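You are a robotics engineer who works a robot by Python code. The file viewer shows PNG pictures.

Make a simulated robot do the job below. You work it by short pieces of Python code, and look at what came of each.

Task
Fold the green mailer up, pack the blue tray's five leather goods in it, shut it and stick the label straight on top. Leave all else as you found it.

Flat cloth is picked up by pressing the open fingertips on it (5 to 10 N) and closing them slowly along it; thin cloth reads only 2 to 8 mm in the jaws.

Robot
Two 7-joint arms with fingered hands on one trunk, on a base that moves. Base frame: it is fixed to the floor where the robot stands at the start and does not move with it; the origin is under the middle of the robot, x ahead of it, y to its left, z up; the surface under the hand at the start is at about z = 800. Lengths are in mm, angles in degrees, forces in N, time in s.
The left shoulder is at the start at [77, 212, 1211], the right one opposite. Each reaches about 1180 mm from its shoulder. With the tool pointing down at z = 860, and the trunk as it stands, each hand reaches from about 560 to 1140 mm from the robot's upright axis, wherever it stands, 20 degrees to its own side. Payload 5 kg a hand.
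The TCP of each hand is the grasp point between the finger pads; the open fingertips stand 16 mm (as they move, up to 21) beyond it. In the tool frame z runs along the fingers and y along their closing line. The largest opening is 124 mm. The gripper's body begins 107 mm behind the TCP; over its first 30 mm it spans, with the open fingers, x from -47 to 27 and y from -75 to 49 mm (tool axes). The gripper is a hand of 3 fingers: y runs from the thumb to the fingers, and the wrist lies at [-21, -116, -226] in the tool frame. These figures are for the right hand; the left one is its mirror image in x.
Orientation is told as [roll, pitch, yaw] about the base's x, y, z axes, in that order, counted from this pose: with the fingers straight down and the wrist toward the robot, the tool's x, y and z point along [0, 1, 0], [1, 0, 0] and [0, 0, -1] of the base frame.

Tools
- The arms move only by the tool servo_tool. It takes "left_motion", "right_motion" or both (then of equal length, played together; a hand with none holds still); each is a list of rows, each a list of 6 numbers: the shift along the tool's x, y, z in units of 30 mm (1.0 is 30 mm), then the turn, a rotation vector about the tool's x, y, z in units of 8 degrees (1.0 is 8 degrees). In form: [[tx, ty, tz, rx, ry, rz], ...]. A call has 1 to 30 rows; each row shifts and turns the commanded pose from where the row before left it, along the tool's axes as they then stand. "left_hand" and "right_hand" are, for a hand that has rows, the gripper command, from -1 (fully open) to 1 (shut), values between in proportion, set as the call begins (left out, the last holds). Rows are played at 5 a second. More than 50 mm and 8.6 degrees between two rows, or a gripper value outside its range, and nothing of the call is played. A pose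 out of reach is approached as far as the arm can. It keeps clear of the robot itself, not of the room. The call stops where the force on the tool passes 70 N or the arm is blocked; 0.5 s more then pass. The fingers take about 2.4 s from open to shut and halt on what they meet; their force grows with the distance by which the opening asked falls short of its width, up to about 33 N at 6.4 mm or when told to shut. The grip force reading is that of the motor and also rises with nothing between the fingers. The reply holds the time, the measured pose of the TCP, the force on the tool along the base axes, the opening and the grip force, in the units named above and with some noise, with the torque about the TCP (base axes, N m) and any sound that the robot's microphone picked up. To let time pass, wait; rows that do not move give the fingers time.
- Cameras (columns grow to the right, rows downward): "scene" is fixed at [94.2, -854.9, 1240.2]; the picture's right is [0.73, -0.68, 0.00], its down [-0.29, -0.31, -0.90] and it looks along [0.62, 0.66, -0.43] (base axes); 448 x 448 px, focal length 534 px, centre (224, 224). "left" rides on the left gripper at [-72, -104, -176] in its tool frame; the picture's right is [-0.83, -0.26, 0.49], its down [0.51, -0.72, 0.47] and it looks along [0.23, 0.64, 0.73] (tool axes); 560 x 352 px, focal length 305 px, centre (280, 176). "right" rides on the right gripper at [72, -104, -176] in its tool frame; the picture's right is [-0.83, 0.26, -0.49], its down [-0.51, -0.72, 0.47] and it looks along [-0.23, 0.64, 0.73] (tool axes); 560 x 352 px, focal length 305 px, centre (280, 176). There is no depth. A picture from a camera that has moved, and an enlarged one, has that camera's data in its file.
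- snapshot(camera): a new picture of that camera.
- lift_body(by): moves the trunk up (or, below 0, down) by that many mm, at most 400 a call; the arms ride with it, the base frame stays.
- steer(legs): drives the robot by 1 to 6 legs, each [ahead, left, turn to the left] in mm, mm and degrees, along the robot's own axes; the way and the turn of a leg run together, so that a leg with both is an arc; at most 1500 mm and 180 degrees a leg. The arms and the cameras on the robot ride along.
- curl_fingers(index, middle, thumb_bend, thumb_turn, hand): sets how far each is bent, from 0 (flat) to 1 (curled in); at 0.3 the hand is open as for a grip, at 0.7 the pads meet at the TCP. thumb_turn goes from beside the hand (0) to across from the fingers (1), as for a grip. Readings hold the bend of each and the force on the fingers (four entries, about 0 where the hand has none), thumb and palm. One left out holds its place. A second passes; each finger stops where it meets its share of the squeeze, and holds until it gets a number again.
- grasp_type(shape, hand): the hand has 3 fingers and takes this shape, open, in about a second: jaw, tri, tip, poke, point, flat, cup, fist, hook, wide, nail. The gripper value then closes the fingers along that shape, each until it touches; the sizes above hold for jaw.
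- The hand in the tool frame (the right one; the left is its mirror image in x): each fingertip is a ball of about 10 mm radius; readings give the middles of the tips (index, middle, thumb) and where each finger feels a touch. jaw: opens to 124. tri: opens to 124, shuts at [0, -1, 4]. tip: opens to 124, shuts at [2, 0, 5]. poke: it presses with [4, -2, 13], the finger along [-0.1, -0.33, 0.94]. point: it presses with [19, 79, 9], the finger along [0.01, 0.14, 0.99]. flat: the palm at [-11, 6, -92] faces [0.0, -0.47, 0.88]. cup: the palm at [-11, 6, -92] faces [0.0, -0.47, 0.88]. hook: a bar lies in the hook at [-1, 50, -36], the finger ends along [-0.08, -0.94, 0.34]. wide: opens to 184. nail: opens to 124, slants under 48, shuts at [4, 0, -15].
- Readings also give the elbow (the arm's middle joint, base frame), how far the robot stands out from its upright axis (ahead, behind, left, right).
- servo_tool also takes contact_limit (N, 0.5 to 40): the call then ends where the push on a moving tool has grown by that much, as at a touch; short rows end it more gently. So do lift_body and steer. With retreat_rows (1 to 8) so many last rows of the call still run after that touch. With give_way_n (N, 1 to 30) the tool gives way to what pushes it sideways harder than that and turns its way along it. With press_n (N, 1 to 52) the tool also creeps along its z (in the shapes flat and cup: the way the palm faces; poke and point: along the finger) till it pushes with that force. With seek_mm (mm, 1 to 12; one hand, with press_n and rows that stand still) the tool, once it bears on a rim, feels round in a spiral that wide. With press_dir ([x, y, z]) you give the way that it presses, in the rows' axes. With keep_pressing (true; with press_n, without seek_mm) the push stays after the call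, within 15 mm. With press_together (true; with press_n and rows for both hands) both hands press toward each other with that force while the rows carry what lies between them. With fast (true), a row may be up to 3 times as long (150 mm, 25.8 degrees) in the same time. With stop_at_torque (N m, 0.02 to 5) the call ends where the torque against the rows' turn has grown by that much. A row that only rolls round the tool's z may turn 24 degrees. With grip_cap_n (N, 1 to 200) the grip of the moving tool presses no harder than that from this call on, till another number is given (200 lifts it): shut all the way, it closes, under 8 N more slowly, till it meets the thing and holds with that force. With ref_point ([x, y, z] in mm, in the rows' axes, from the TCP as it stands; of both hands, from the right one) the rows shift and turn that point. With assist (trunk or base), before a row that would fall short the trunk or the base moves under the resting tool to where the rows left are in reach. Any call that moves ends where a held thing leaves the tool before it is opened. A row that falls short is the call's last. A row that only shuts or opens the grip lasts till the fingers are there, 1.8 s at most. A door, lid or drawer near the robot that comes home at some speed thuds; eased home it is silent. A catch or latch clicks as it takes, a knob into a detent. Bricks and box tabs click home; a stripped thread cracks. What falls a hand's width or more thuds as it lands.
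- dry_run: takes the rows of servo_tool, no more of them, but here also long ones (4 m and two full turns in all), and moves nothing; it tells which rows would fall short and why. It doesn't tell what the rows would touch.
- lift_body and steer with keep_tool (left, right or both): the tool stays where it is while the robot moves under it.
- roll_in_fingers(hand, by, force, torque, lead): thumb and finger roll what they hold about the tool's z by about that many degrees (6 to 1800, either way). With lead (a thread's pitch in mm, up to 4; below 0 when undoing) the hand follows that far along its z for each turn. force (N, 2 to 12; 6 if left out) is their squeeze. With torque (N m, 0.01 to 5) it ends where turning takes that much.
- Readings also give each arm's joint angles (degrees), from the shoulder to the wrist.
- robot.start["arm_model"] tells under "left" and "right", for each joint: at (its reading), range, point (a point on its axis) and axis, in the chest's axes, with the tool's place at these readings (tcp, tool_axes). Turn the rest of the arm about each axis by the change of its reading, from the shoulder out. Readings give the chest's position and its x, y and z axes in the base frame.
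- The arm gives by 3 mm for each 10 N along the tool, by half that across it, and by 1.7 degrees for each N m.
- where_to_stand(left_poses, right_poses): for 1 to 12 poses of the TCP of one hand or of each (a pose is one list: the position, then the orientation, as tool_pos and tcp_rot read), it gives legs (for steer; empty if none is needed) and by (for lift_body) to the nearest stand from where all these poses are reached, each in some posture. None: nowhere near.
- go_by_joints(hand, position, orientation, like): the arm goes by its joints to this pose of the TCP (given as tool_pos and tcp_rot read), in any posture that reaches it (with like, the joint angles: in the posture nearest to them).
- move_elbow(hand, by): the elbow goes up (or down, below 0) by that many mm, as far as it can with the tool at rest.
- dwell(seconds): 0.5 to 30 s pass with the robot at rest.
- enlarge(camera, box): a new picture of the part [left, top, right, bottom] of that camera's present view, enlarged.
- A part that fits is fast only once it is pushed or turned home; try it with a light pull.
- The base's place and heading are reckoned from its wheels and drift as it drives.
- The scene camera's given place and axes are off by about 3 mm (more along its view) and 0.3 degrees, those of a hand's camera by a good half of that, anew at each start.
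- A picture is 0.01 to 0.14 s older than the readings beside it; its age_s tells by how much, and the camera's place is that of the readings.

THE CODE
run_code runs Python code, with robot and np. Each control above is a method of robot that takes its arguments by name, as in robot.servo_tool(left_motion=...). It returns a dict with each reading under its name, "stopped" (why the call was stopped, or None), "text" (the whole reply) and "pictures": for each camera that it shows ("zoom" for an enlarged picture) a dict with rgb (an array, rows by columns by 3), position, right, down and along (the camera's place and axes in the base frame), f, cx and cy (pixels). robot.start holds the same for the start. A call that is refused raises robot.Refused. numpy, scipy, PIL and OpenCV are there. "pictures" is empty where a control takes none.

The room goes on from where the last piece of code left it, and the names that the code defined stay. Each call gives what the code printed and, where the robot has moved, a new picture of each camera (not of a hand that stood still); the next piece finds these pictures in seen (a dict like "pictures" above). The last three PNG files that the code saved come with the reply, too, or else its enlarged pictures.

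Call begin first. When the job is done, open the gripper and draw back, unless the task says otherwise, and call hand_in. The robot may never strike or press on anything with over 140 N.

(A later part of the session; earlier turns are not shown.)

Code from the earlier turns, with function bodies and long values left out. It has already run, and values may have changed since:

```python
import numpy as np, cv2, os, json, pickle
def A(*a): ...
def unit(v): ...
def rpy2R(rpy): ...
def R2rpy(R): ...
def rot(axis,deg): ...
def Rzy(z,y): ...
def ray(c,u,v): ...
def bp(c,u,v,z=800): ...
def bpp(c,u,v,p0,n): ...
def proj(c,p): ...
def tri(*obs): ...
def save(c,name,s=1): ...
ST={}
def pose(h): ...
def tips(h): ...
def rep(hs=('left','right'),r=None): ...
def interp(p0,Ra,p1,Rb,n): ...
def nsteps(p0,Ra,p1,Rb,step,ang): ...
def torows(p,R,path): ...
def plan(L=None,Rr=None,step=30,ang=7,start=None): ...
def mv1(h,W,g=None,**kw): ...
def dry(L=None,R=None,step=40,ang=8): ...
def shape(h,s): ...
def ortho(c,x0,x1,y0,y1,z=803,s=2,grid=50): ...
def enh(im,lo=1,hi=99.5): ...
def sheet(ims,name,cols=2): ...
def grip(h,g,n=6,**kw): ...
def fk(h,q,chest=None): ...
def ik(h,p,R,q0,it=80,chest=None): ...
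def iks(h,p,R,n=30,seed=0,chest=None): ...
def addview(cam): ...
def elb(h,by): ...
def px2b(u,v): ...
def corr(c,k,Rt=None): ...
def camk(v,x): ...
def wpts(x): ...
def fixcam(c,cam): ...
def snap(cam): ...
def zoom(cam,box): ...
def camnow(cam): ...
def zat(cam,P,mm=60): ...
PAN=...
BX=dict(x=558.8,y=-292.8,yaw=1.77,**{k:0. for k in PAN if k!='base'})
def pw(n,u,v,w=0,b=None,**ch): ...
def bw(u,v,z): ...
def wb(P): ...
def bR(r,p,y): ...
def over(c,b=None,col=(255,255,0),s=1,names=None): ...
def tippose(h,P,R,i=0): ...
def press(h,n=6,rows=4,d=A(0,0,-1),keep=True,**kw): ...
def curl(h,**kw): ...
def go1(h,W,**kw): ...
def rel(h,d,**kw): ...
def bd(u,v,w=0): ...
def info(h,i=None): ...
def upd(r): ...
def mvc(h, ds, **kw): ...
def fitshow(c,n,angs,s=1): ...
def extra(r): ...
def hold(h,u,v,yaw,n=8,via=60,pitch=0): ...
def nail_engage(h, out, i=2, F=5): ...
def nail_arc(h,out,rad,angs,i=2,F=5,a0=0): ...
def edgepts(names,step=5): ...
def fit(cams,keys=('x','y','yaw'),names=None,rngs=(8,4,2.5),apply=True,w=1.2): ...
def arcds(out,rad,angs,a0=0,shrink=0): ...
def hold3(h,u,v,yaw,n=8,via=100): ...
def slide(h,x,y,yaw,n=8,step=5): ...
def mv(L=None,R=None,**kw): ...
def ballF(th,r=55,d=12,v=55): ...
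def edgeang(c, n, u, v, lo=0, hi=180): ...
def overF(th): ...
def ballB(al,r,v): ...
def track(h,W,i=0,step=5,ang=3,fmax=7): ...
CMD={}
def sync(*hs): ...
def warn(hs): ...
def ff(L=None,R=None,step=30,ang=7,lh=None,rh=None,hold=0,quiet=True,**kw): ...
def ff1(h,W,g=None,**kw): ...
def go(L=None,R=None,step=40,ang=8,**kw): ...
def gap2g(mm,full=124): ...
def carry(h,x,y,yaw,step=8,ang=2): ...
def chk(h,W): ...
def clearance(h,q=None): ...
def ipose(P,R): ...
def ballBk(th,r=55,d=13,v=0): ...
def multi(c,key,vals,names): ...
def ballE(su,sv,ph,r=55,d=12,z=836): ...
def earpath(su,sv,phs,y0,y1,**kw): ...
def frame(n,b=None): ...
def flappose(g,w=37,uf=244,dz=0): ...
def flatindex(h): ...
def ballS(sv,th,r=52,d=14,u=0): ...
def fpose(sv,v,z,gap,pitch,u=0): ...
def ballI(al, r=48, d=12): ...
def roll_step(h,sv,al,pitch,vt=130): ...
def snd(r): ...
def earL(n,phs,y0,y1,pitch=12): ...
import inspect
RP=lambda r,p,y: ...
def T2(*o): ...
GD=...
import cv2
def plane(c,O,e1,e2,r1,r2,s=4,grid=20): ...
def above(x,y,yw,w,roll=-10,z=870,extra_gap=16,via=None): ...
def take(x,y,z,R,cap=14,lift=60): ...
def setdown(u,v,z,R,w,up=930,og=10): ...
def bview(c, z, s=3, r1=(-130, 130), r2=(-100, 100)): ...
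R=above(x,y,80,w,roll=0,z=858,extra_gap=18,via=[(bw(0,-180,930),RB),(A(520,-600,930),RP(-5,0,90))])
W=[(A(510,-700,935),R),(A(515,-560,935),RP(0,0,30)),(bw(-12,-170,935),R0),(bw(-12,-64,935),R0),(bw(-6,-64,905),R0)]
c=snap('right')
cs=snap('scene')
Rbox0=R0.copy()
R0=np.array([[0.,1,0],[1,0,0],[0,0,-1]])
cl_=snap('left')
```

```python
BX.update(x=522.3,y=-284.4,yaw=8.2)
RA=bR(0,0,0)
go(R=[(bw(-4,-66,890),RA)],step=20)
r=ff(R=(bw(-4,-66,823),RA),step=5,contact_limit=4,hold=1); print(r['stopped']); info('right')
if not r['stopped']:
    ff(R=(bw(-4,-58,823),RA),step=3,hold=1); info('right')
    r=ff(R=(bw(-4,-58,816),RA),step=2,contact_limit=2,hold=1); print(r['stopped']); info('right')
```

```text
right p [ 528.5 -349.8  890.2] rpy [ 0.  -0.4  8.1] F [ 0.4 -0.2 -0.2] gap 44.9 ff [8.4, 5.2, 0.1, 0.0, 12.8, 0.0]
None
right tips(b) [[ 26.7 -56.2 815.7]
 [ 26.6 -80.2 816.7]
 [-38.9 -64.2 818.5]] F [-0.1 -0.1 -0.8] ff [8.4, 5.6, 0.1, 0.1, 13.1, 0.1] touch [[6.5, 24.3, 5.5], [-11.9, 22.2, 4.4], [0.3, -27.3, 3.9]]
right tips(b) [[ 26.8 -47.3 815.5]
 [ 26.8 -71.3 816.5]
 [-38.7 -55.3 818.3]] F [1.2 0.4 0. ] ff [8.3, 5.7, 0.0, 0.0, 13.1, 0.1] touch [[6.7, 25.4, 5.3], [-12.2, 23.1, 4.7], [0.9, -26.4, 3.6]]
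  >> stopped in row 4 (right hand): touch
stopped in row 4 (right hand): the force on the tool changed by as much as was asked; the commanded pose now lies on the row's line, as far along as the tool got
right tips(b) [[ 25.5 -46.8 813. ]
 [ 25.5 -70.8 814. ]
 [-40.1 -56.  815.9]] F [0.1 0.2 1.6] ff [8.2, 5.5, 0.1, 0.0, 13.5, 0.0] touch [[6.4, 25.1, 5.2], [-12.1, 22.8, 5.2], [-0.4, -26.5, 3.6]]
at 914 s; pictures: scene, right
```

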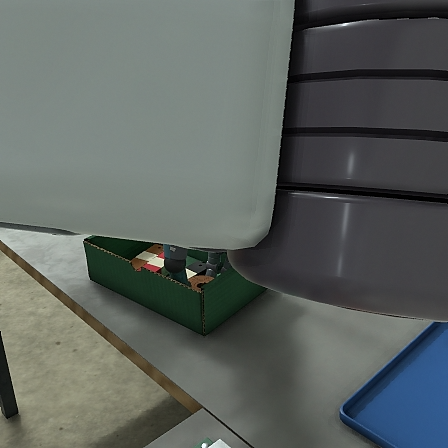

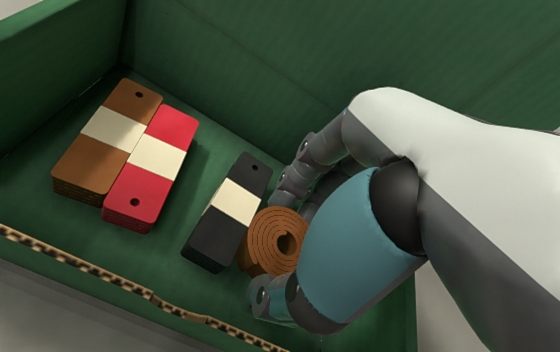

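```python
grip('right',gap2g(56),n=5); info('right'); sync('right'); p,R1=CMD['right']
ff(R=[(p+A(0,0,30),R1)],step=10); ff(R=[(bw(-6,-58,935),RA)],step=30,hold=1)
c=snap('right'); i1=bview(c,824)
x,y,zt,yw,w=GD['wallet']
R=above(x,y,-56.1,w,roll=0,z=850,extra_gap=18,via=[(bw(-14,-190,935),RA),(A(560,-600,935),RP(0,0,-20))])
c=snap('right'); sheet([i1,ortho(c,610,750,-760,-630,z=816,s=4,grid=10)],'o.png',2)
print(tips('right'))
```

```text
>> left_mean force: [-0.08, -0.09, 0.04] | right_mean force: [0.14, -0.1, 0.46]
right tips(b) [[ 31.3 -46.6 813.7]
 [ 30.  -72.2 814.1]
 [-46.3 -55.7 816.9]] F [0.6 0.5 0.1] ff [0.0, 0.1, 0.1, 0.0, 0.1, 0.1] touch None
right p [ 678.3 -690.9  850.4] rpy [  0.1  -0.2 -55.8] F [-0.4 -0.4 -0.2] gap 69.6 ff [0.0, 0.0, 0.1, 0.0, 0.1, 0.0]
[[ 711.2 -723.1  846.2]
 [ 690.5 -737.1  845.4]
 [ 652.6 -653.   846.7]]
at 923 s; pictures: scene, right, o.png
```

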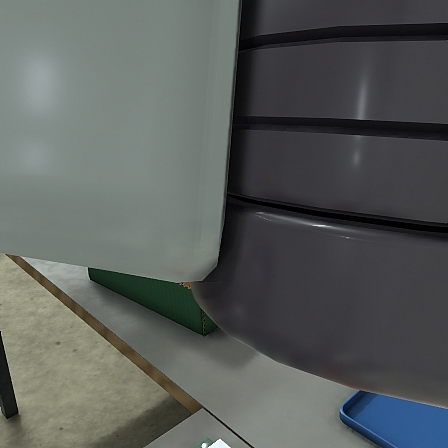

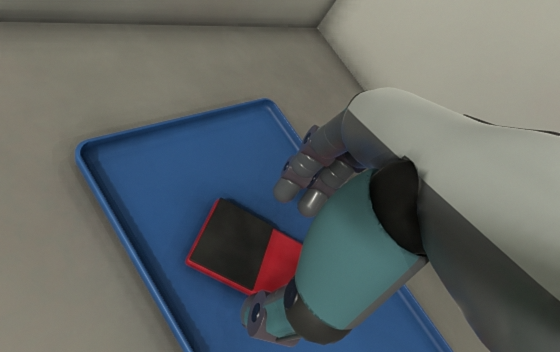

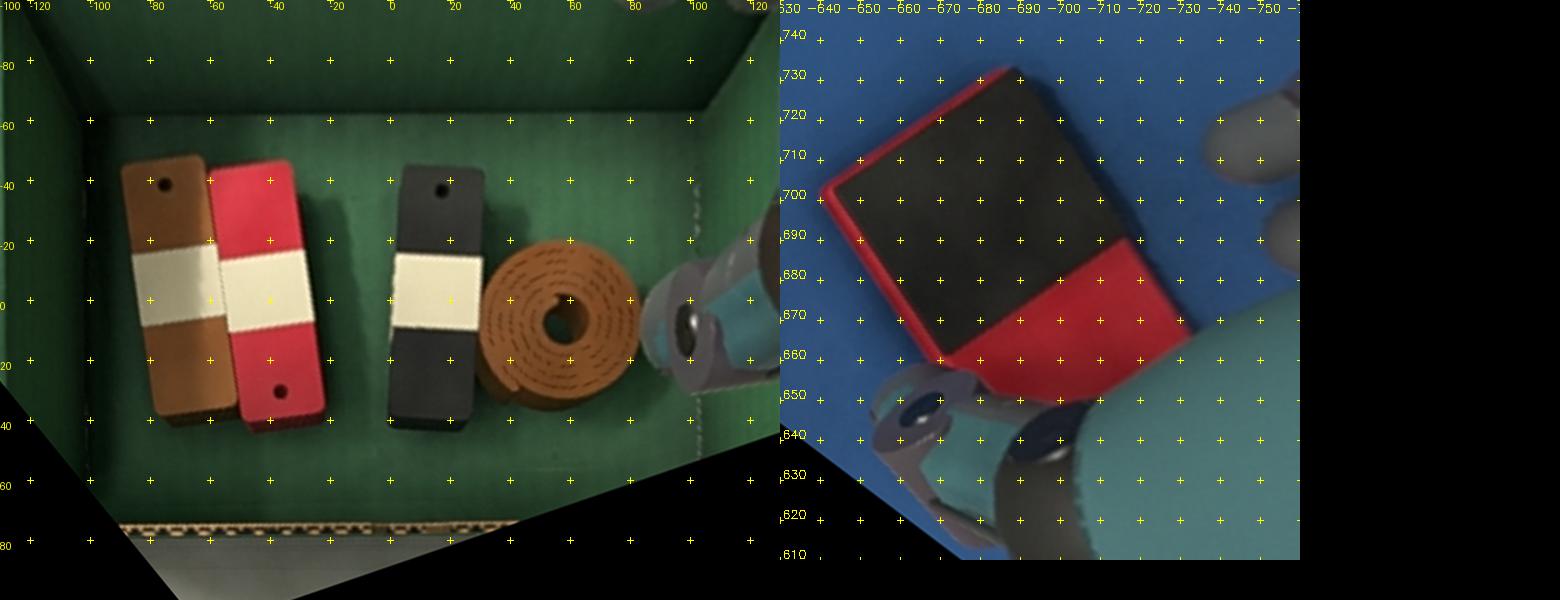

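```python
go(R=(A(681,-691,832),R))
r=ff(R=(A(681,-691,815),R),step=2,contact_limit=2,hold=1); print(r['stopped']); print(tips('right'),ST.get('right_touch'),ST['right_finger forces'])
grip('right',1,n=9,grip_cap_n=14); rep(('right',)); print(tips('right'))
sync('right'); p,R1=CMD['right']
ff(R=[(p+A(0,0,15),R1)],step=5); ff(R=[(p+A(0,0,50),R1)],step=15,hold=3); rep(('right',)); print(ST.get('right_touch'),ST.get('right_mean force'))
```

```text
right p [ 680.  -690.4  831.2] rpy [  0.1  -0.1 -56.5] F [ 0.1 -0.8  0. ] gap 69.6 ff [0.0, 0.0, 0.1, 0.1, 0.0, 0.1]
  >> stopped in row 8 (right hand): touch
stopped in row 8 (right hand): the force on the tool changed by as much as was asked; the commanded pose now lies on the row's line, as far along as the tool got
[[ 713.8 -722.9  815.3]
 [ 692.9 -736.6  814.5]
 [ 656.  -652.1  815.8]] None [0.0, 0.2, 0.1, 0.0, 0.0, 0.0]
  >> left_mean force: [-0.06, 0.06, -0.14] | right_mean force: [-0.04, 0.13, 0.94] | right_touch: [[8.5, 26.5, 6.4], [-16.0, 27.3, 7.8], [0.5, -29.8, 6.7]]
right p [ 680.8 -691.7  820.1] rpy [  0.   -0.2 -56.4] F [0.6 0.  1.6] gap 50.2 ff [8.0, 4.1, 0.0, 0.1, 12.4, 0.0]
[[ 706.2 -716.2  815.7]
 [ 686.8 -729.4  815.1]
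 [ 660.6 -661.2  816. ]]
  >> stopped in row 3 (right hand): the held thing left the tool; the commanded pose is now the measured one
Traceback (most recent call last):
  File "code135", line 5, in <module>
    ff(R=[(p+A(0,0,15),R1)],step=5); ff(R=[(p+A(0,0,50),R1)],step=15,hold=3); rep(('right',)); print(ST.get('right_touch'),ST.get('right_mean force'))
    ~~^^^^^^^^^^^^^^^^^^^^^^^^^^^^^
  File "code62", line 21, in ff
    if r['stopped'] and 'contact_limit' not in kw: raise RuntimeError(r['stopped'])
                                                   ^^^^^^^^^^^^^^^^^^^^^^^^^^^^^^^^
RuntimeError: stopped in row 3 (right hand): the held thing left the tool; the commanded pose is now the measured one
at 930 s; pictures: scene, right
```

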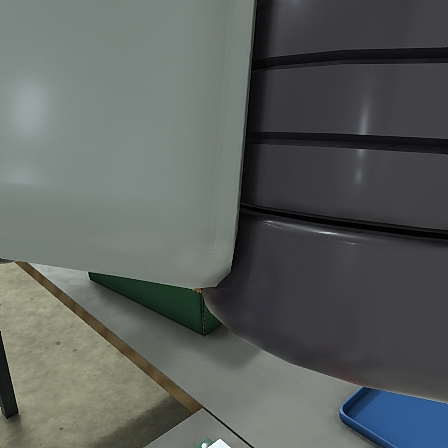

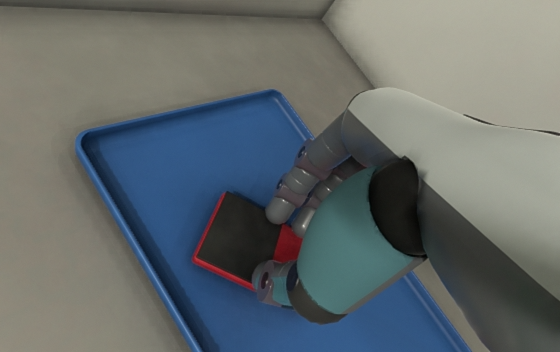

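```python
rep(('right',)); print(tips('right'))
sync('right'); p,R1=CMD['right']
ff(R=[(p+A(0,0,30),R1)],step=15,rh=gap2g(70),hold=3)
R=RP(0,0,0)
go(R=[(A(680,-730,880),RP(0,0,-30)),(A(690,-780,870),RP(0,-25,0))])
c=snap('right'); z1=zat('right',A(679,-692,810),70)
sheet([c,z1,ortho(c,610,750,-760,-630,z=814,s=4,grid=10)],'o.png',2); print(c['position'])
```

```text
right p [ 682.3 -690.6  832. ] rpy [  0.   -0.2 -56.4] F [-0.5  0.  -0.6] gap 29.3 ff [0.0, 0.0, 0.0, 0.0, 0.0, 0.0]
STOPPED: stopped in row 3 (right hand): the held thing left the tool; the commanded pose is now the measured one
[[ 702.4 -706.4  826.8]
 [ 683.3 -719.9  827.2]
 [ 668.5 -671.   828.5]]
right p [ 690.  -779.8  869.5] rpy [  0.1 -25.1   0. ] F [-0.6 -0.2 -0.3] gap 67.3 ff [0.0, 0.0, 0.1, 0.1, 0.1, 0.0]
[ 521.  -709.7  985.6]
at 936 s; pictures: scene, right, o.png
```

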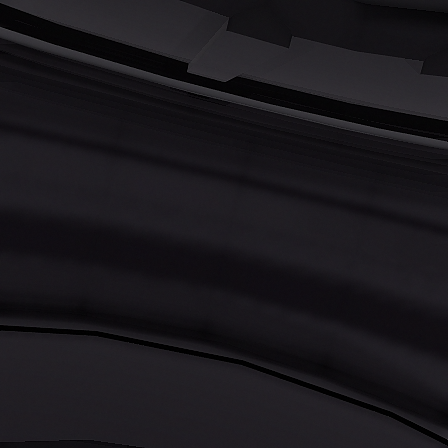

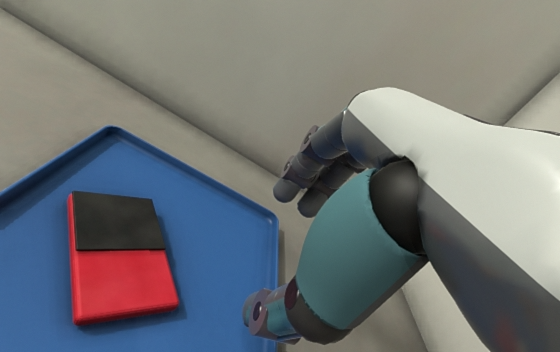

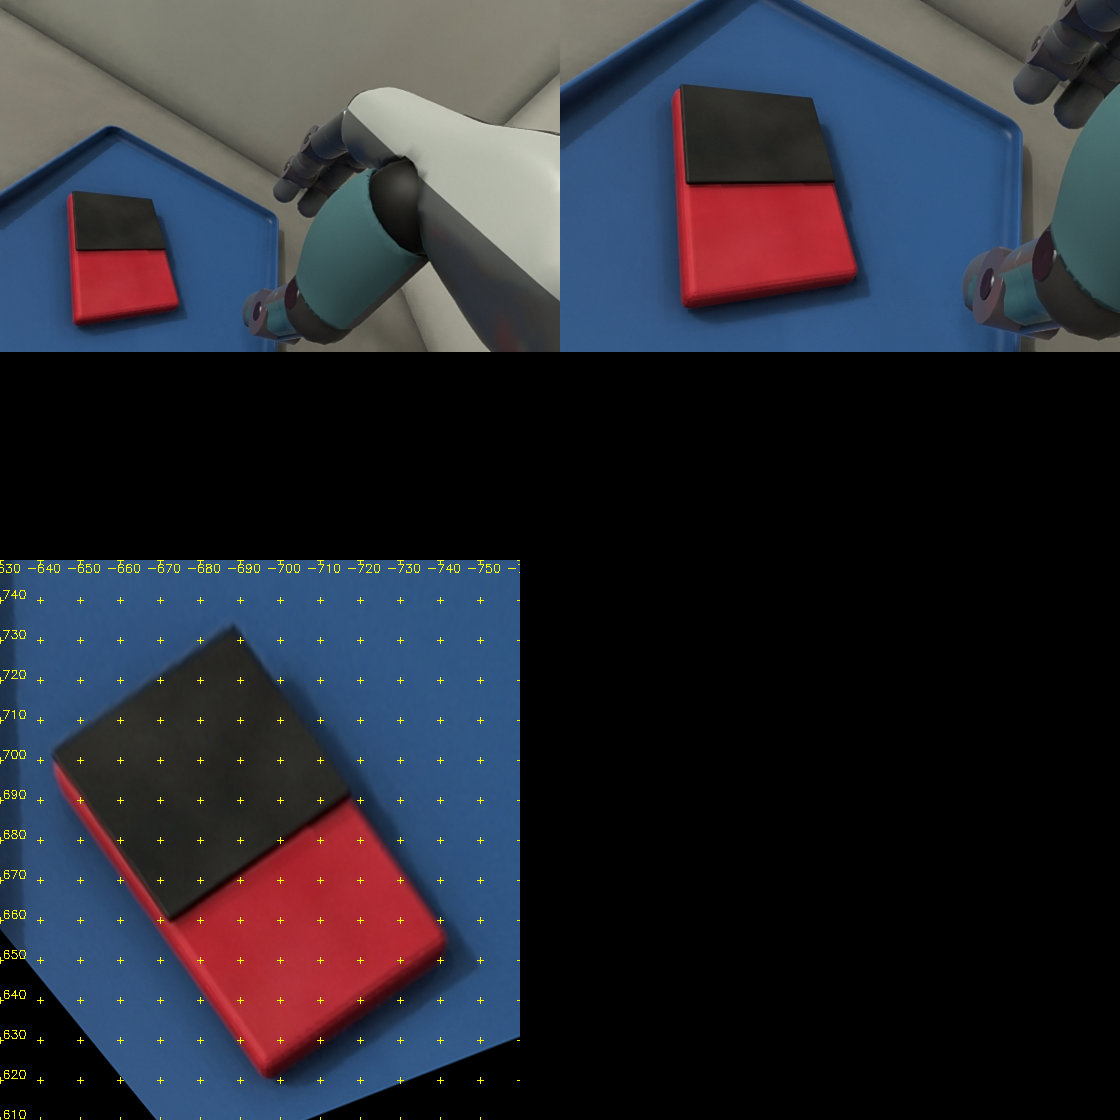

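```python
R=RP(0,0,-56.1)
go(R=[(A(680,-692,860),R)])
shape('right','nail')
ims=[]
for g in (70,60,52,44):
    grip('right',gap2g(g),n=6,grip_cap_n=200); print(g,ST['right_finger_gap'],ST['right_fingertips'],ST['right_bend'])
    ims.append(zoom('right',[200,130,420,350]))
sheet(ims,'o.png',2)
```

```text
right p [ 679.8 -692.7  861.7] rpy [  0.2   0.  -56.3] F [-0.5 -0.7  1. ] gap 67.3 ff [0.0, 0.1, 0.1, 0.0, 0.0, 0.1]
  >> left_mean force: [0.03, 0.08, 0.07] | right_mean force: [0.1, -0.05, 0.08]
70 70.3 [[0.4, 44.1, 2.5], [-13.3, -4.3, -56.2], [0.2, -45.4, 1.9]] [0.48, 0.93, 0.5, 1.0]
  >> left_mean force: [0.02, -0.27, -0.03] | right_mean force: [-0.02, 0.01, 0.04]
60 60.5 [[1.3, 39.1, -4.5], [-13.3, -4.3, -56.2], [0.7, -41.3, -5.7]] [0.55, 0.93, 0.45, 1.0]
  >> left_mean force: [0.09, -0.1, -0.11] | right_mean force: [0.1, -0.04, -0.05]
52 51.6 [[2.3, 36.1, -12.1], [-12.9, -4.3, -57.4], [1.9, -38.2, -12.4]] [0.61, 0.93, 0.43, 1.0]
  >> left_mean force: [0.12, 0.04, -0.03] | right_mean force: [-0.05, 0.04, 0.11]
44 43.8 [[3.4, 32.4, -15.7], [-12.9, -4.3, -57.4], [3.3, -33.7, -17.1]] [0.66, 0.93, 0.47, 1.0]
at 947 s; pictures: scene, right, o.png
```

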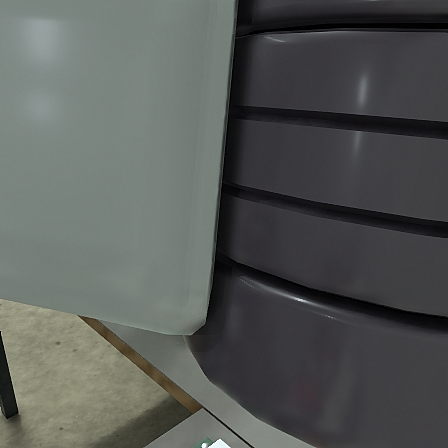

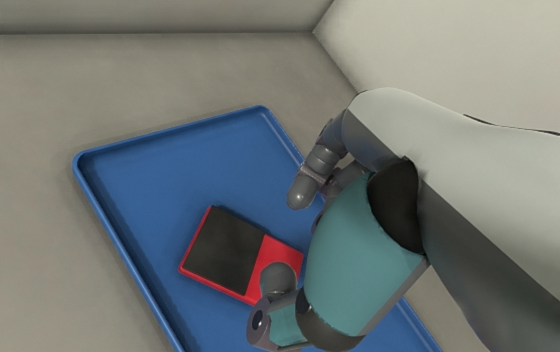

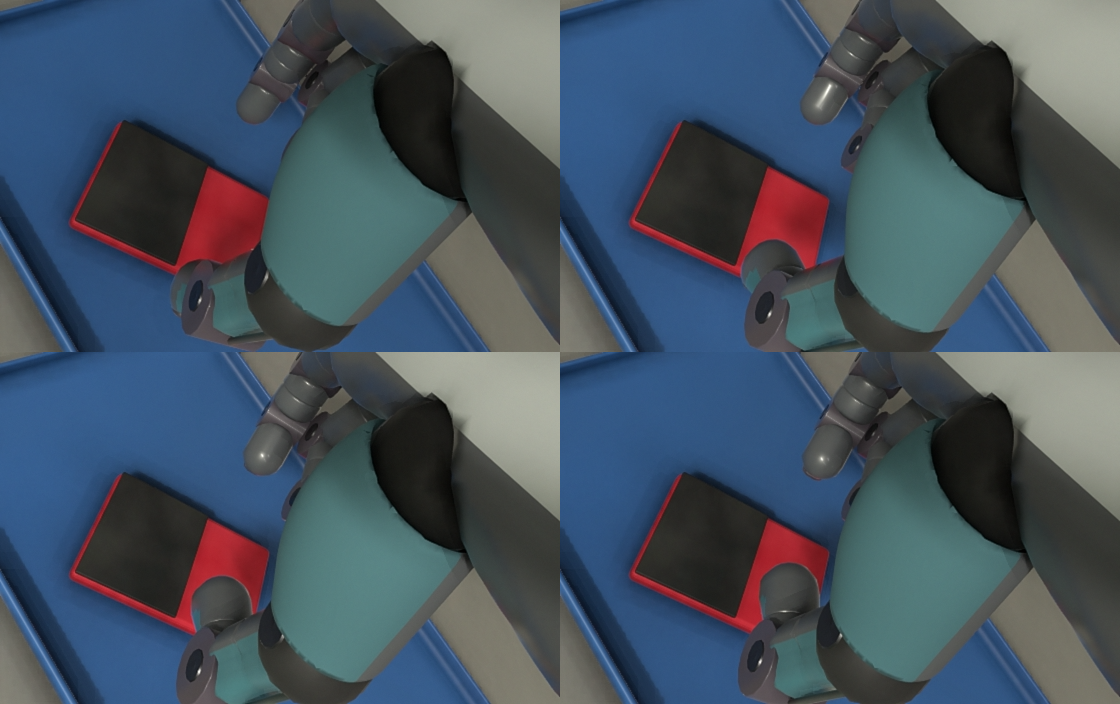

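```python
shape('right','jaw'); grip('right',gap2g(64),n=6)
print(ST['right_finger_gap'])
go(R=(A(680.5,-692,830),R))
r=ff(R=(A(680.5,-692,815),R),step=2,contact_limit=2,hold=1)
r=upd(robot.servo_tool(right_motion=[[0.]*6]*6,press_n=8,keep_pressing=True)); print(tips('right'),ST.get('right_touch'),ST['right_finger forces'],ST['right_mean force'])
r=upd(robot.servo_tool(right_motion=[[0.]*6]*12,right_hand=1.,grip_cap_n=9,press_n=8)); print(tips('right'),ST.get('right_touch'),ST['right_finger forces'],ST['right_mean force'],ST['right_finger_gap'],pose('right')[0])
```

```text
>> left_mean force: [-0.1, 0.16, -0.16] | right_mean force: [0.16, 0.17, 0.03]
63.1
right p [ 680.5 -692.3  829.2] rpy [  0.1   0.  -55.9] F [ 0.5  0.  -0.3] gap 63.2 ff [0.0, 0.0, 0.0, 0.0, 0.0, 0.0]
  >> stopped in row 7 (right hand): touch
[[ 710.2 -725.   816.5]
 [ 690.  -738.2  815.8]
 [ 656.2 -660.4  817.2]] [[12.8, 45.0, 16.8], [-10.0, 40.1, 15.7], [4.9, -48.0, 15.8]] [3.1, 1.2, 0.0, 0.0, 3.3, 0.1] [-0.05, -0.01, 6.94]
[[ 706.3 -718.1  816. ]
 [ 686.2 -732.5  816.6]
 [ 659.3 -662.8  818. ]] [[11.3, 30.1, 12.3], [-15.9, 26.8, 6.7], [0.9, -31.6, 6.3]] [12.7, 2.4, 0.0, 0.0, 8.7, 0.1] [0.29, -0.82, 8.13] 51.0 [ 680.7 -695.7  821.3]
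at 958 s; pictures: scene, right
```

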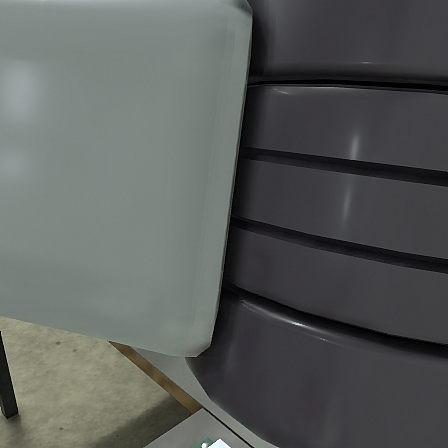

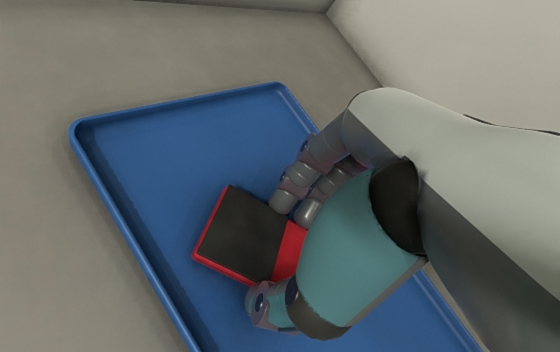

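```python
sync('right'); p,R1=CMD['right']
for dz in (3,8,16):
    try: ff(R=[(p+A(0,0,dz),R1)],step=2,hold=2)
    except RuntimeError as e: print(e); break
    print(dz,pose('right')[0],ST['right_finger_gap'],ST.get('right_touch'),ST['right_finger forces'],ST.get('right_mean force'))
```

```text
3 [ 680.6 -695.7  821.6] 50.9 [[9.3, 28.9, 10.4], [-16.1, 25.8, 6.2], [0.4, -31.0, 6.5]] [9.5, 2.2, 0.0, 0.0, 8.0, 0.0] [0.43, -0.41, 3.77]
8 [ 680.6 -695.9  823.5] 50.6 [[7.8, 26.9, 8.5], [-15.8, 25.2, 8.2], [-0.3, -31.4, 6.0]] [5.7, 2.2, 0.0, 0.0, 7.7, 0.0] [-0.24, -0.21, -0.25]
16 [ 680.3 -694.1  832.1] 50.6 [[7.7, 26.1, 8.5], [-15.9, 26.2, 7.5], [0.0, -31.3, 6.1]] [5.7, 2.1, 0.0, 0.0, 7.7, 0.1] [0.22, 0.04, -0.41]
at 961 s; pictures: scene, right
```

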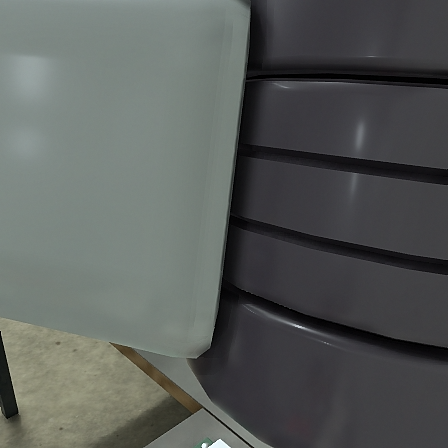

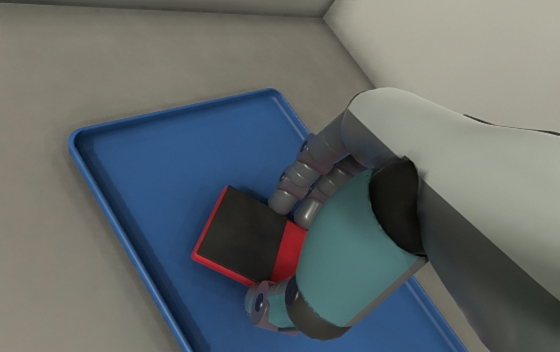

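```python
for k in range(3):
    upd(robot.dwell(seconds=2)); print(ST['right_finger_gap'],ST.get('right_touch'),ST['right_finger forces'],ST.get('right_mean force'),ST['right_fingertips'])
```

```text
50.6 [[7.4, 25.9, 8.1], [-15.9, 26.1, 7.9], [-0.5, -30.5, 5.9]] [5.6, 2.1, 0.0, 0.1, 7.7, 0.1] [0.01, 0.07, -0.38] [[8.7, 32.8, 5.5], [-16.0, 33.6, 4.8], [0.6, -39.3, 3.1]]
50.6 [[8.0, 26.8, 7.6], [-15.6, 26.2, 7.7], [0.1, -31.2, 6.9]] [5.6, 2.1, 0.1, 0.1, 7.7, 0.0] [0.01, -0.03, -0.23] [[8.7, 32.8, 5.5], [-16.0, 33.6, 4.8], [0.6, -39.3, 3.1]]
50.6 [[8.5, 25.6, 7.8], [-15.9, 24.8, 7.9], [0.0, -31.7, 5.4]] [5.6, 2.0, 0.0, 0.1, 7.7, 0.1] [-0.03, 0.08, -0.5] [[8.7, 32.8, 5.5], [-16.0, 33.6, 4.8], [0.6, -39.3, 3.1]]
at 967 s; pictures: scene
```

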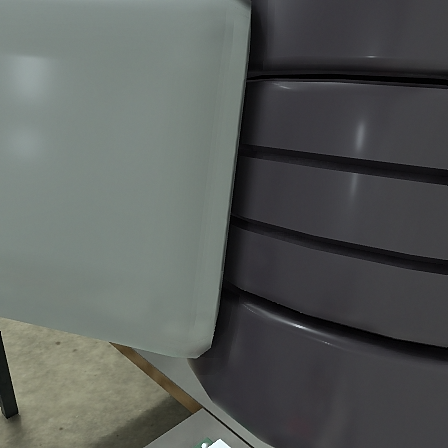

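```python
ff(R=[(A(640,-710,832),RP(0,0,8.2)),(A(640,-710,848),RP(0,0,8.2)),(A(590,-710,832),RP(0,0,8.2))],step=25,ang=8,hold=3)
print(ST['right_finger_gap'],ST.get('right_touch'),ST['right_finger forces'],ST.get('right_mean force'),ST['right_fingertips'])
```

```text
50.7 [[8.0, 25.1, 6.4], [-15.9, 25.5, 7.5], [-0.8, -31.7, 5.5]] [6.0, 1.8, 0.0, 0.1, 7.9, 0.0] [-0.39, 0.07, -0.47] [[8.1, 31.5, 4.9], [-16.1, 33.1, 3.2], [0.0, -39.9, 3.0]]
at 971 s; pictures: scene, right
```

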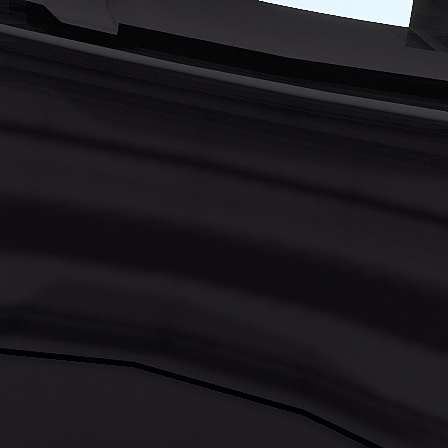

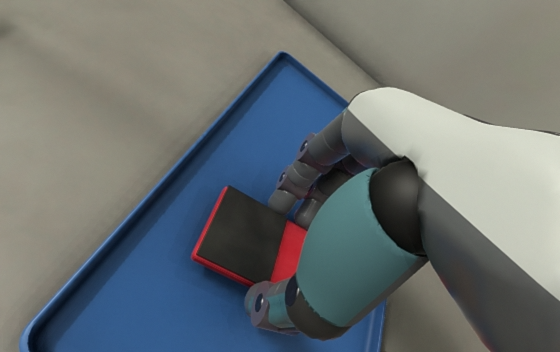

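```python
W=[(A(585,-690,850),RA),(A(555,-560,850),RA),(bw(-14,-190,860),RA),(bw(-14,-185,908),RA),(bw(-12,-60,908),RA),(bw(-8,26,908),RA)]
chk('right',W)
go(R=W,step=20)
print(ST['right_finger_gap'],ST.get('right_touch'))
go(R=[(bw(-5,27,855),RA)],step=12)
r=ff(R=(bw(-5,27,837),RA),step=2,contact_limit=2,hold=1); print(r['stopped']); info('right'); print(pose('right')[0])
```

```text
True [ 119   82 -106  104   72  -39   22] elbow [  67 -855 1198] {}
True [ 118   78 -106  118   55  -46   46] elbow [  98 -848 1195] {}
True [ 117   73 -105  125   47  -53   59] elbow [ 139 -834 1193] {}
True [ 121   74 -103  127   53  -57   57] elbow [ 135 -836 1206] {}
True [ 120   60 -102  132   47  -67   73] elbow [ 236 -785 1203] {}
True [ 119   49 -101  132   45  -74   82] elbow [ 308 -726 1199] {}
right p [ 510.  -259.4  909.1] rpy [0.1 0.1 8.1] F [ 0.6  0.4 -0.3] gap 50.3 ff [5.6, 2.3, 0.0, 0.0, 8.1, 0.0]
50.3 [[8.5, 25.6, 7.3], [-16.1, 25.8, 7.9], [0.2, -31.2, 6.9]]
  >> stopped in row 2 (right hand): the held thing left the tool; the commanded pose is now the measured one
Traceback (most recent call last):
  File "code142", line 5, in <module>
    go(R=[(bw(-5,27,855),RA)],step=12)
    ~~^^^^^^^^^^^^^^^^^^^^^^^^^^^^^^^^
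  File "code62", line 28, in go
    ff(L=L,R=R,step=step,ang=ang,hold=2,**kw); sync(*hs)
    ~~^^^^^^^^^^^^^^^^^^^^^^^^^^^^^^^^^^^^^^^
  File "code62", line 21, in ff
    if r['stopped'] and 'contact_limit' not in kw: raise RuntimeError(r['stopped'])
                                                   ^^^^^^^^^^^^^^^^^^^^^^^^^^^^^^^^
RuntimeError: stopped in row 2 (right hand): the held thing left the tool; the commanded pose is now the measured one
at 979 s; pictures: scene, right
```

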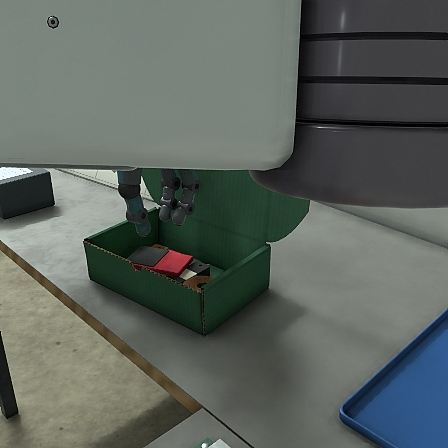

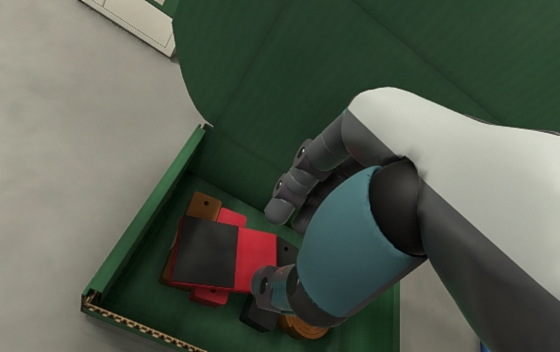

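```python
print(pose('right')[0], [k for k in ST if 'sound' in k])
sync('right'); ff(R=[(bw(-14,-60,935),RA)],hold=2)
c=snap('right'); cl_=snap('left'); cs=snap('scene')
fit([cs,c,cl_],rngs=(4,2.5))
sheet([over(c,BX),over(cl_,BX),bview(c,833,s=2.5),cs],'o.png',2)
```

```text
[ 509.6 -260.   907.9] []
fit {'x': 522.3, 'y': -284.0, 'yaw': 8.3} n [15, 79, 30] med 0.25
at 981 s; pictures: scene, right, o.png
```

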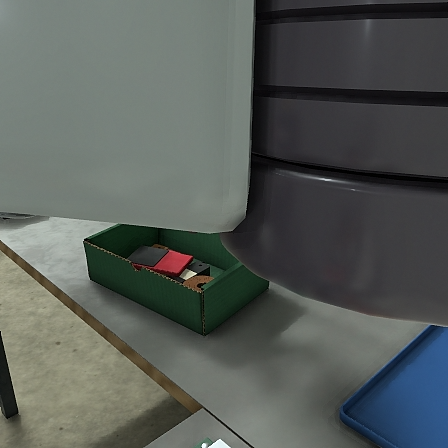

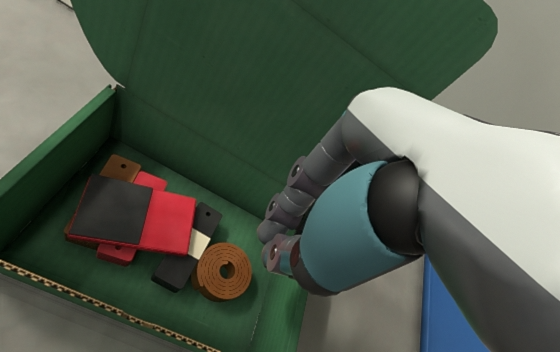

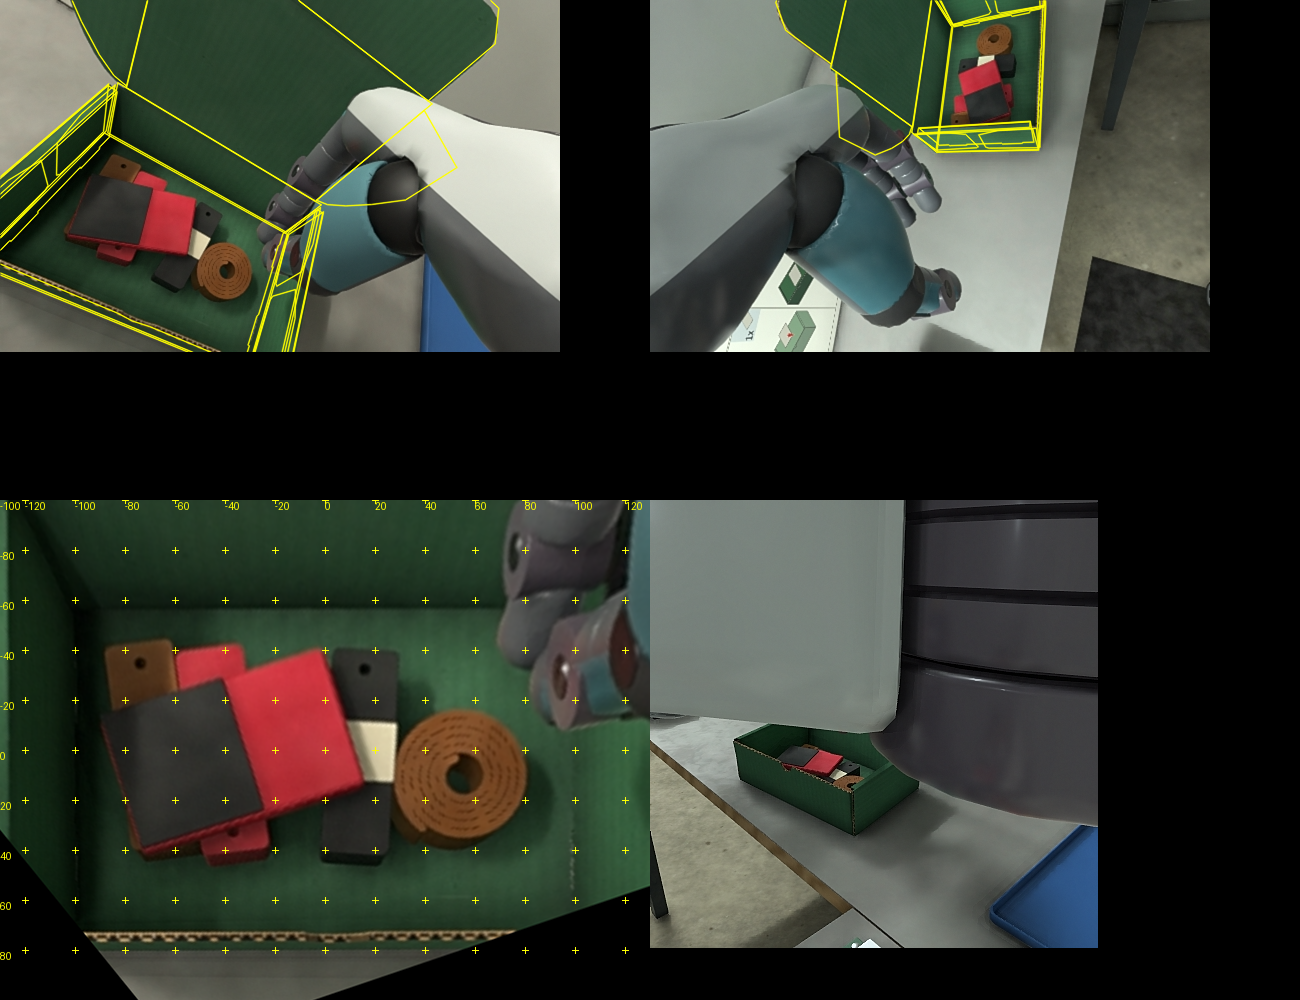

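```python
for k in ['B','L','T','Dr','Dl','Ir','Mr','Sr']: print(k,PAN[k])
print(BX)
for nm,P in [('hinge',pw('L',PAN['L'][1][0],0,0)),('lid end',pw('L',PAN['T'][1][0],0,0)),('tuck tip',pw('T',PAN['T'][1][0]+65,0,0))]: print(nm,wb(P))
z1=zat('right',bw(82,108,880),40); z2=zat('left',bw(82,108,880),40)
sheet([z1,z2],'o.png',2)
```

```text
B ('base', (76, 0), (1, 0), [(76, -114.5), (148, -114.5), (148, 114.5), (76, 114.5)])
L ('B', (148, 0), (1, 0), [(148, -106.5), (296, -106.5), (296, 106.5), (148, 106.5)])
T ('L', (296, 0), (1, 0), [(296, -102.5), (347, -102.5), (360.5, -86), (360.5, 86), (347, 102.5), (296, 102.5)])
Dr ('L', (0, -106.5), (0, -1), [(150, -106.5), (153, -119), (165, -134), (185, -151), (212, -169), (268, -169), (289, -106.5)])
Dl ('L', (0, 106.5), (0, 1), [(150, 106.5), (153, 119), (165, 134), (185, 151), (212, 169), (268, 169), (289, 106.5)])
Ir ('Mr', (0, -196.5), (0, -1), [(-73, -196.5), (-70, -263.7), (-55, -263.7), (-54, -267), (-27, -267), (-26, -263.7), (26, -263.7), (27, -267), (54, -267), (55, -263.7), (70, -263.7), (73, -196.5)])
Mr ('Sr', (0, -189.5), (0, -1), [(-73, -189.5), (-73, -196.5), (73, -196.5), (73, -189.5)])
Sr ('base', (0, -117), (0, -1), [(-76, -117), (-76, -189.5), (76, -189.5), (76, -117)])
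{'x': np.float64(522.2693752258598), 'y': np.float64(-284.0127379692504), 'yaw': np.float64(8.285018997673648), 'F': 87, 'B': 85, 'L': np.float64(-1.0854219760803863), 'T': 0.0, 'FEl': 90, 'BEl': 90, 'Dl': 0.0, 'Sl': 90, 'Ml': 90, 'Il': 90, 'FEr': 90, 'BEr': 90, 'Dr': 0, 'Sr': 90, 'Mr': 90, 'Ir': 90}
hinge [ 83.6  -0.  874.2]
lid end [  99.3   -0.  1021.4]
tuck tip [ 106.2   -0.  1086. ]
at 981 s; pictures: o.png
```

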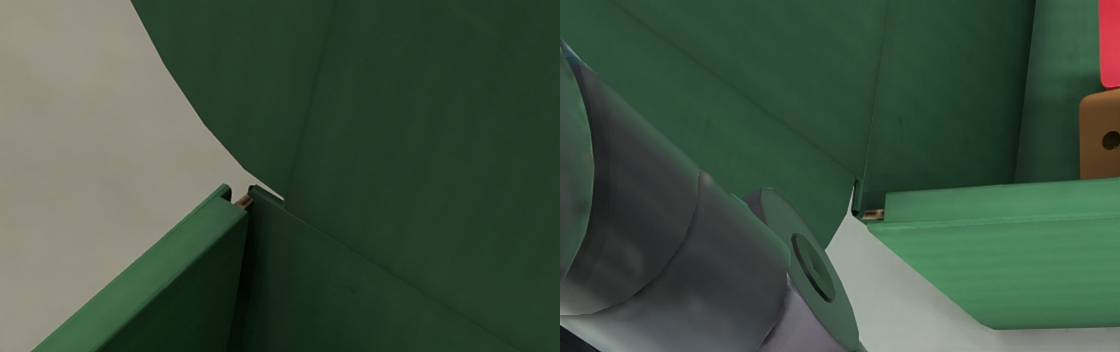

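```python
from matplotlib.path import Path as _P
```

```text
Traceback (most recent call last):
  File "code145", line 1, in <module>
    from matplotlib.path import Path as _P
ModuleNotFoundError: No module named 'matplotlib'
at 981 s; pictures: none, as the robot has not moved
```

```python
print(robot.start['arm_model']['right']['range'])
def hspheres(h,gap=3):
    k=gap/2
    S=[('th',(0,-10-k,4),10),('th',(0,-27-k*.85,-18),13),('th',(0,-38-k*.45,-55),17),('th',(0,-38-k*.1,-95),20)]
    for x0,x1 in((9,14),(-16,-18)):
        S+=[('f',(x0,9+k,5),10),('f',(x0,23+k*.85,-10),11),('f',((x0+x1)/2,48+k*.55,-42),12),('f',(x1,43+k*.3,-70),11),('f',(x1,36,-97),12)]
    S+=[('palm',(-8,10,-112),28),('palm',(-8,-20,-125),30),('palm',(-10,-50,-140),32),('fl',(-15,-75,-175),48),('wr',(-21,-116,-226),75),('cam',(72,-104,-176),22)]
    C=np.array([s[1] for s in S],float)
    if h=='left': C[:,0]*=-1
    return [s[0] for s in S],C,np.array([s[2] for s in S],float)
def dpoly(Q,poly):
    poly=np.array(poly,float); a=poly; b=np.roll(poly,-1,0); q=Q[:,None,:2]
    t=np.clip(((q-a)*(b-a)).sum(2)/((b-a)**2).sum(1),0,1); d=np.linalg.norm(q-(a+t[...,None]*(b-a)),axis=2).min(1)
    ins=np.array([cv2.pointPolygonTest(poly.astype(np.float32),(float(x),float(y)),False)>=0 for x,y in Q[:,:2]])
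    return np.hypot(np.where(ins,0,d),Q[:,2])
def hclear(h,p,R,b,names=('L','T','Dr','Dl','B','F','Sr','Sl','Ir','Il'),gap=3,skip=()):
    nm,C,r=hspheres(h,gap); P=p+C@R.T; out={}
    for n in names:
        if n in skip: continue
        Rn,t=frame(n,b); d=dpoly((P-t)@Rn,PAN[n][3])-r-1.35; i=d.argmin(); out[n]=(round(float(d[i])),nm[i])
    d=P[:,2]-r-800; out['table']=(round(float(d.min())),nm[d.argmin()])
    return out
def worst(o): k=min(o,key=lambda k:o[k][0]); return (k,)+o[k]
def Rframe(z,y): z=unit(z); y=unit(y-z*(y@z)); return np.array([np.cross(y,z),y,z]).T
def dpose(side,g,al,thumb_in,s=95,w=42,b=None):
    b=dict(b or BX); n='Dr' if side<0 else 'Dl'; b[n]=g; Rn,t=frame(n,b)
    P=Rn@A(148+s,side*(106.5+w),0)+t; e=Rn@A(0,side,0); up=Rn@A(1,0,0); nn=Rn@A(0,0,1)
    a=np.radians(al); return P,Rframe(-(np.cos(a)*up+np.sin(a)*e),-nn if thumb_in else nn),b
def track(h,poses,q=None):
    q=q if q is not None else ST[h+'_joint angles']; res=[]
    for p,R in poses:
        q,ok=ik(h,p,R,q); res.append((ok,np.array(q)))
    return res
def approach_q(h,p,R):
    q=ST[h+'_joint angles']; p0,Ra=pose(h)
    for pp,RR in interp(p0,Ra,p,R,nsteps(p0,Ra,p,R,40,10)): q,ok=ik(h,pp,RR,q)
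    return q
for h,side in(('right',-1),('left',1)):
  for th in (True,False):
    for al in (20,35,50,70):
        gs=list(range(0,131,10)); Ps=[dpose(side,g,al,th) for g in gs]
        if th: tr=track(h,[(p,R) for p,R,_ in Ps],approach_q(h,*Ps[0][:2]))
        else: tr=track(h,[(p,R) for p,R,_ in Ps[::-1]],approach_q(h,*Ps[-1][:2]))[::-1]
        print(h,'thumb_in' if th else 'thumb_out',al,''.join('o' if t[0] else '-' for t in tr),[worst(hclear(h,p,R,b,skip=('Dr' if side<0 else 'Dl',)))[1] for p,R,b in Ps[::2]+Ps[-1:]],np.round(tr[6][1]).astype(int),np.round(tr[-1][1]).astype(int))
```

```text
[[-66.0, 170.0], [-23.0, 147.0], [-147.0, 147.0], [2.0, 144.0], [-164.0, 164.0], [-115.0, 115.0], [-172.0, 172.0]]
right thumb_in 20 ooooooooooo--- [22, 23, 23, 23, 24, 24, 15, 6] [ 125   55 -100  123   54  -90  126] [ 153   12 -144   91  117  -92  169]
right thumb_in 35 oooooooooo---- [22, 23, 23, 23, 24, 24, 19, 10] [121  62 -99 129  42 -81 136] [ 135   28 -115   94   82 -112  169]
right thumb_in 50 ooooooooo----- [23, 23, 24, 24, 24, 24, 19, 12] [113  67 -97 133  26 -72 147] [ 112   44  -90  113   43 -112  169]
right thumb_in 70 oooo----oooooo [24, 25, 25, 26, 26, 26, 18, 13] [ 138   63 -144  133  161   64   17] [ 43 -20 -17 110  90  94 -58]
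right thumb_out 20 oooooooooooooo [16, 16, 17, 17, 16, 13, -1, -12] [ 120   55  -94   92  132  -77 -103] [ 131   58 -105  118   77  -49    1]
right thumb_out 35 -ooooooooooooo [17, 17, 17, 18, 17, 14, 8, -3] [ 123   61 -100   98  138  -63 -116] [ 132   58 -109  125   54  -52   12]
right thumb_out 50 -ooooooooooooo [18, 19, 19, 19, 19, 16, 10, 4] [ 127   67 -108  103  148  -51 -135] [ 131   56 -113  131   32  -58   20]
right thumb_out 70 -ooooooooooooo [22, 23, 23, 23, 23, 20, 13, 9] [ 136   69 -127  106   -2   41    5] [ 130   53 -121  135    5  -70   27]
left thumb_in 20 ooooooo------- [22, 23, 23, 23, 24, 24, 15, 6] [ 133   25 -108  117   72 -102  164] [ 147   -9 -144   68  140 -102  169]
left thumb_in 35 oooooo-------- [22, 23, 23, 23, 24, 24, 19, 10] [ 118   30  -96  125   50 -112  169] [ 131  -20 -144   38  124 -112  169]
left thumb_in 50 oooooo-------- [23, 23, 24, 24, 24, 24, 19, 12] [ 107   34  -91  130   28 -112  169] [ 130  -20 -144   38  114 -112  169]
left thumb_in 70 ooooooooooo--- [24, 25, 25, 26, 26, 26, 18, 13] [  71   29  -67  133  -19 -112  150] [  47  -20  -33   95  -97 -112  136]
left thumb_out 20 oooooooooooooo [16, 16, 17, 17, 16, 13, -1, -12] [ 128   45 -104  108  123  -47  -68] [ 139   31 -114  119   61  -58   52]
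left thumb_out 35 oooooooooooooo [17, 17, 17, 18, 17, 14, 8, -3] [ 137   48 -117  116  119  -27  -73] [ 141   25 -117  121   52  -69   56]
left thumb_out 50 oooooooooooooo [18, 19, 19, 19, 19, 16, 10, 4] [ 150   44 -139  123   17    2   22] [ 142   17 -121  123   44  -80   58]
left thumb_out 70 oooooooooooooo [22, 23, 23, 23, 23, 20, 13, 9] [ 139   52 -133  128  -50  -15   66] [ 142    7 -127  122   37  -95   59]
at 981 s; pictures: none, as the robot has not moved
```

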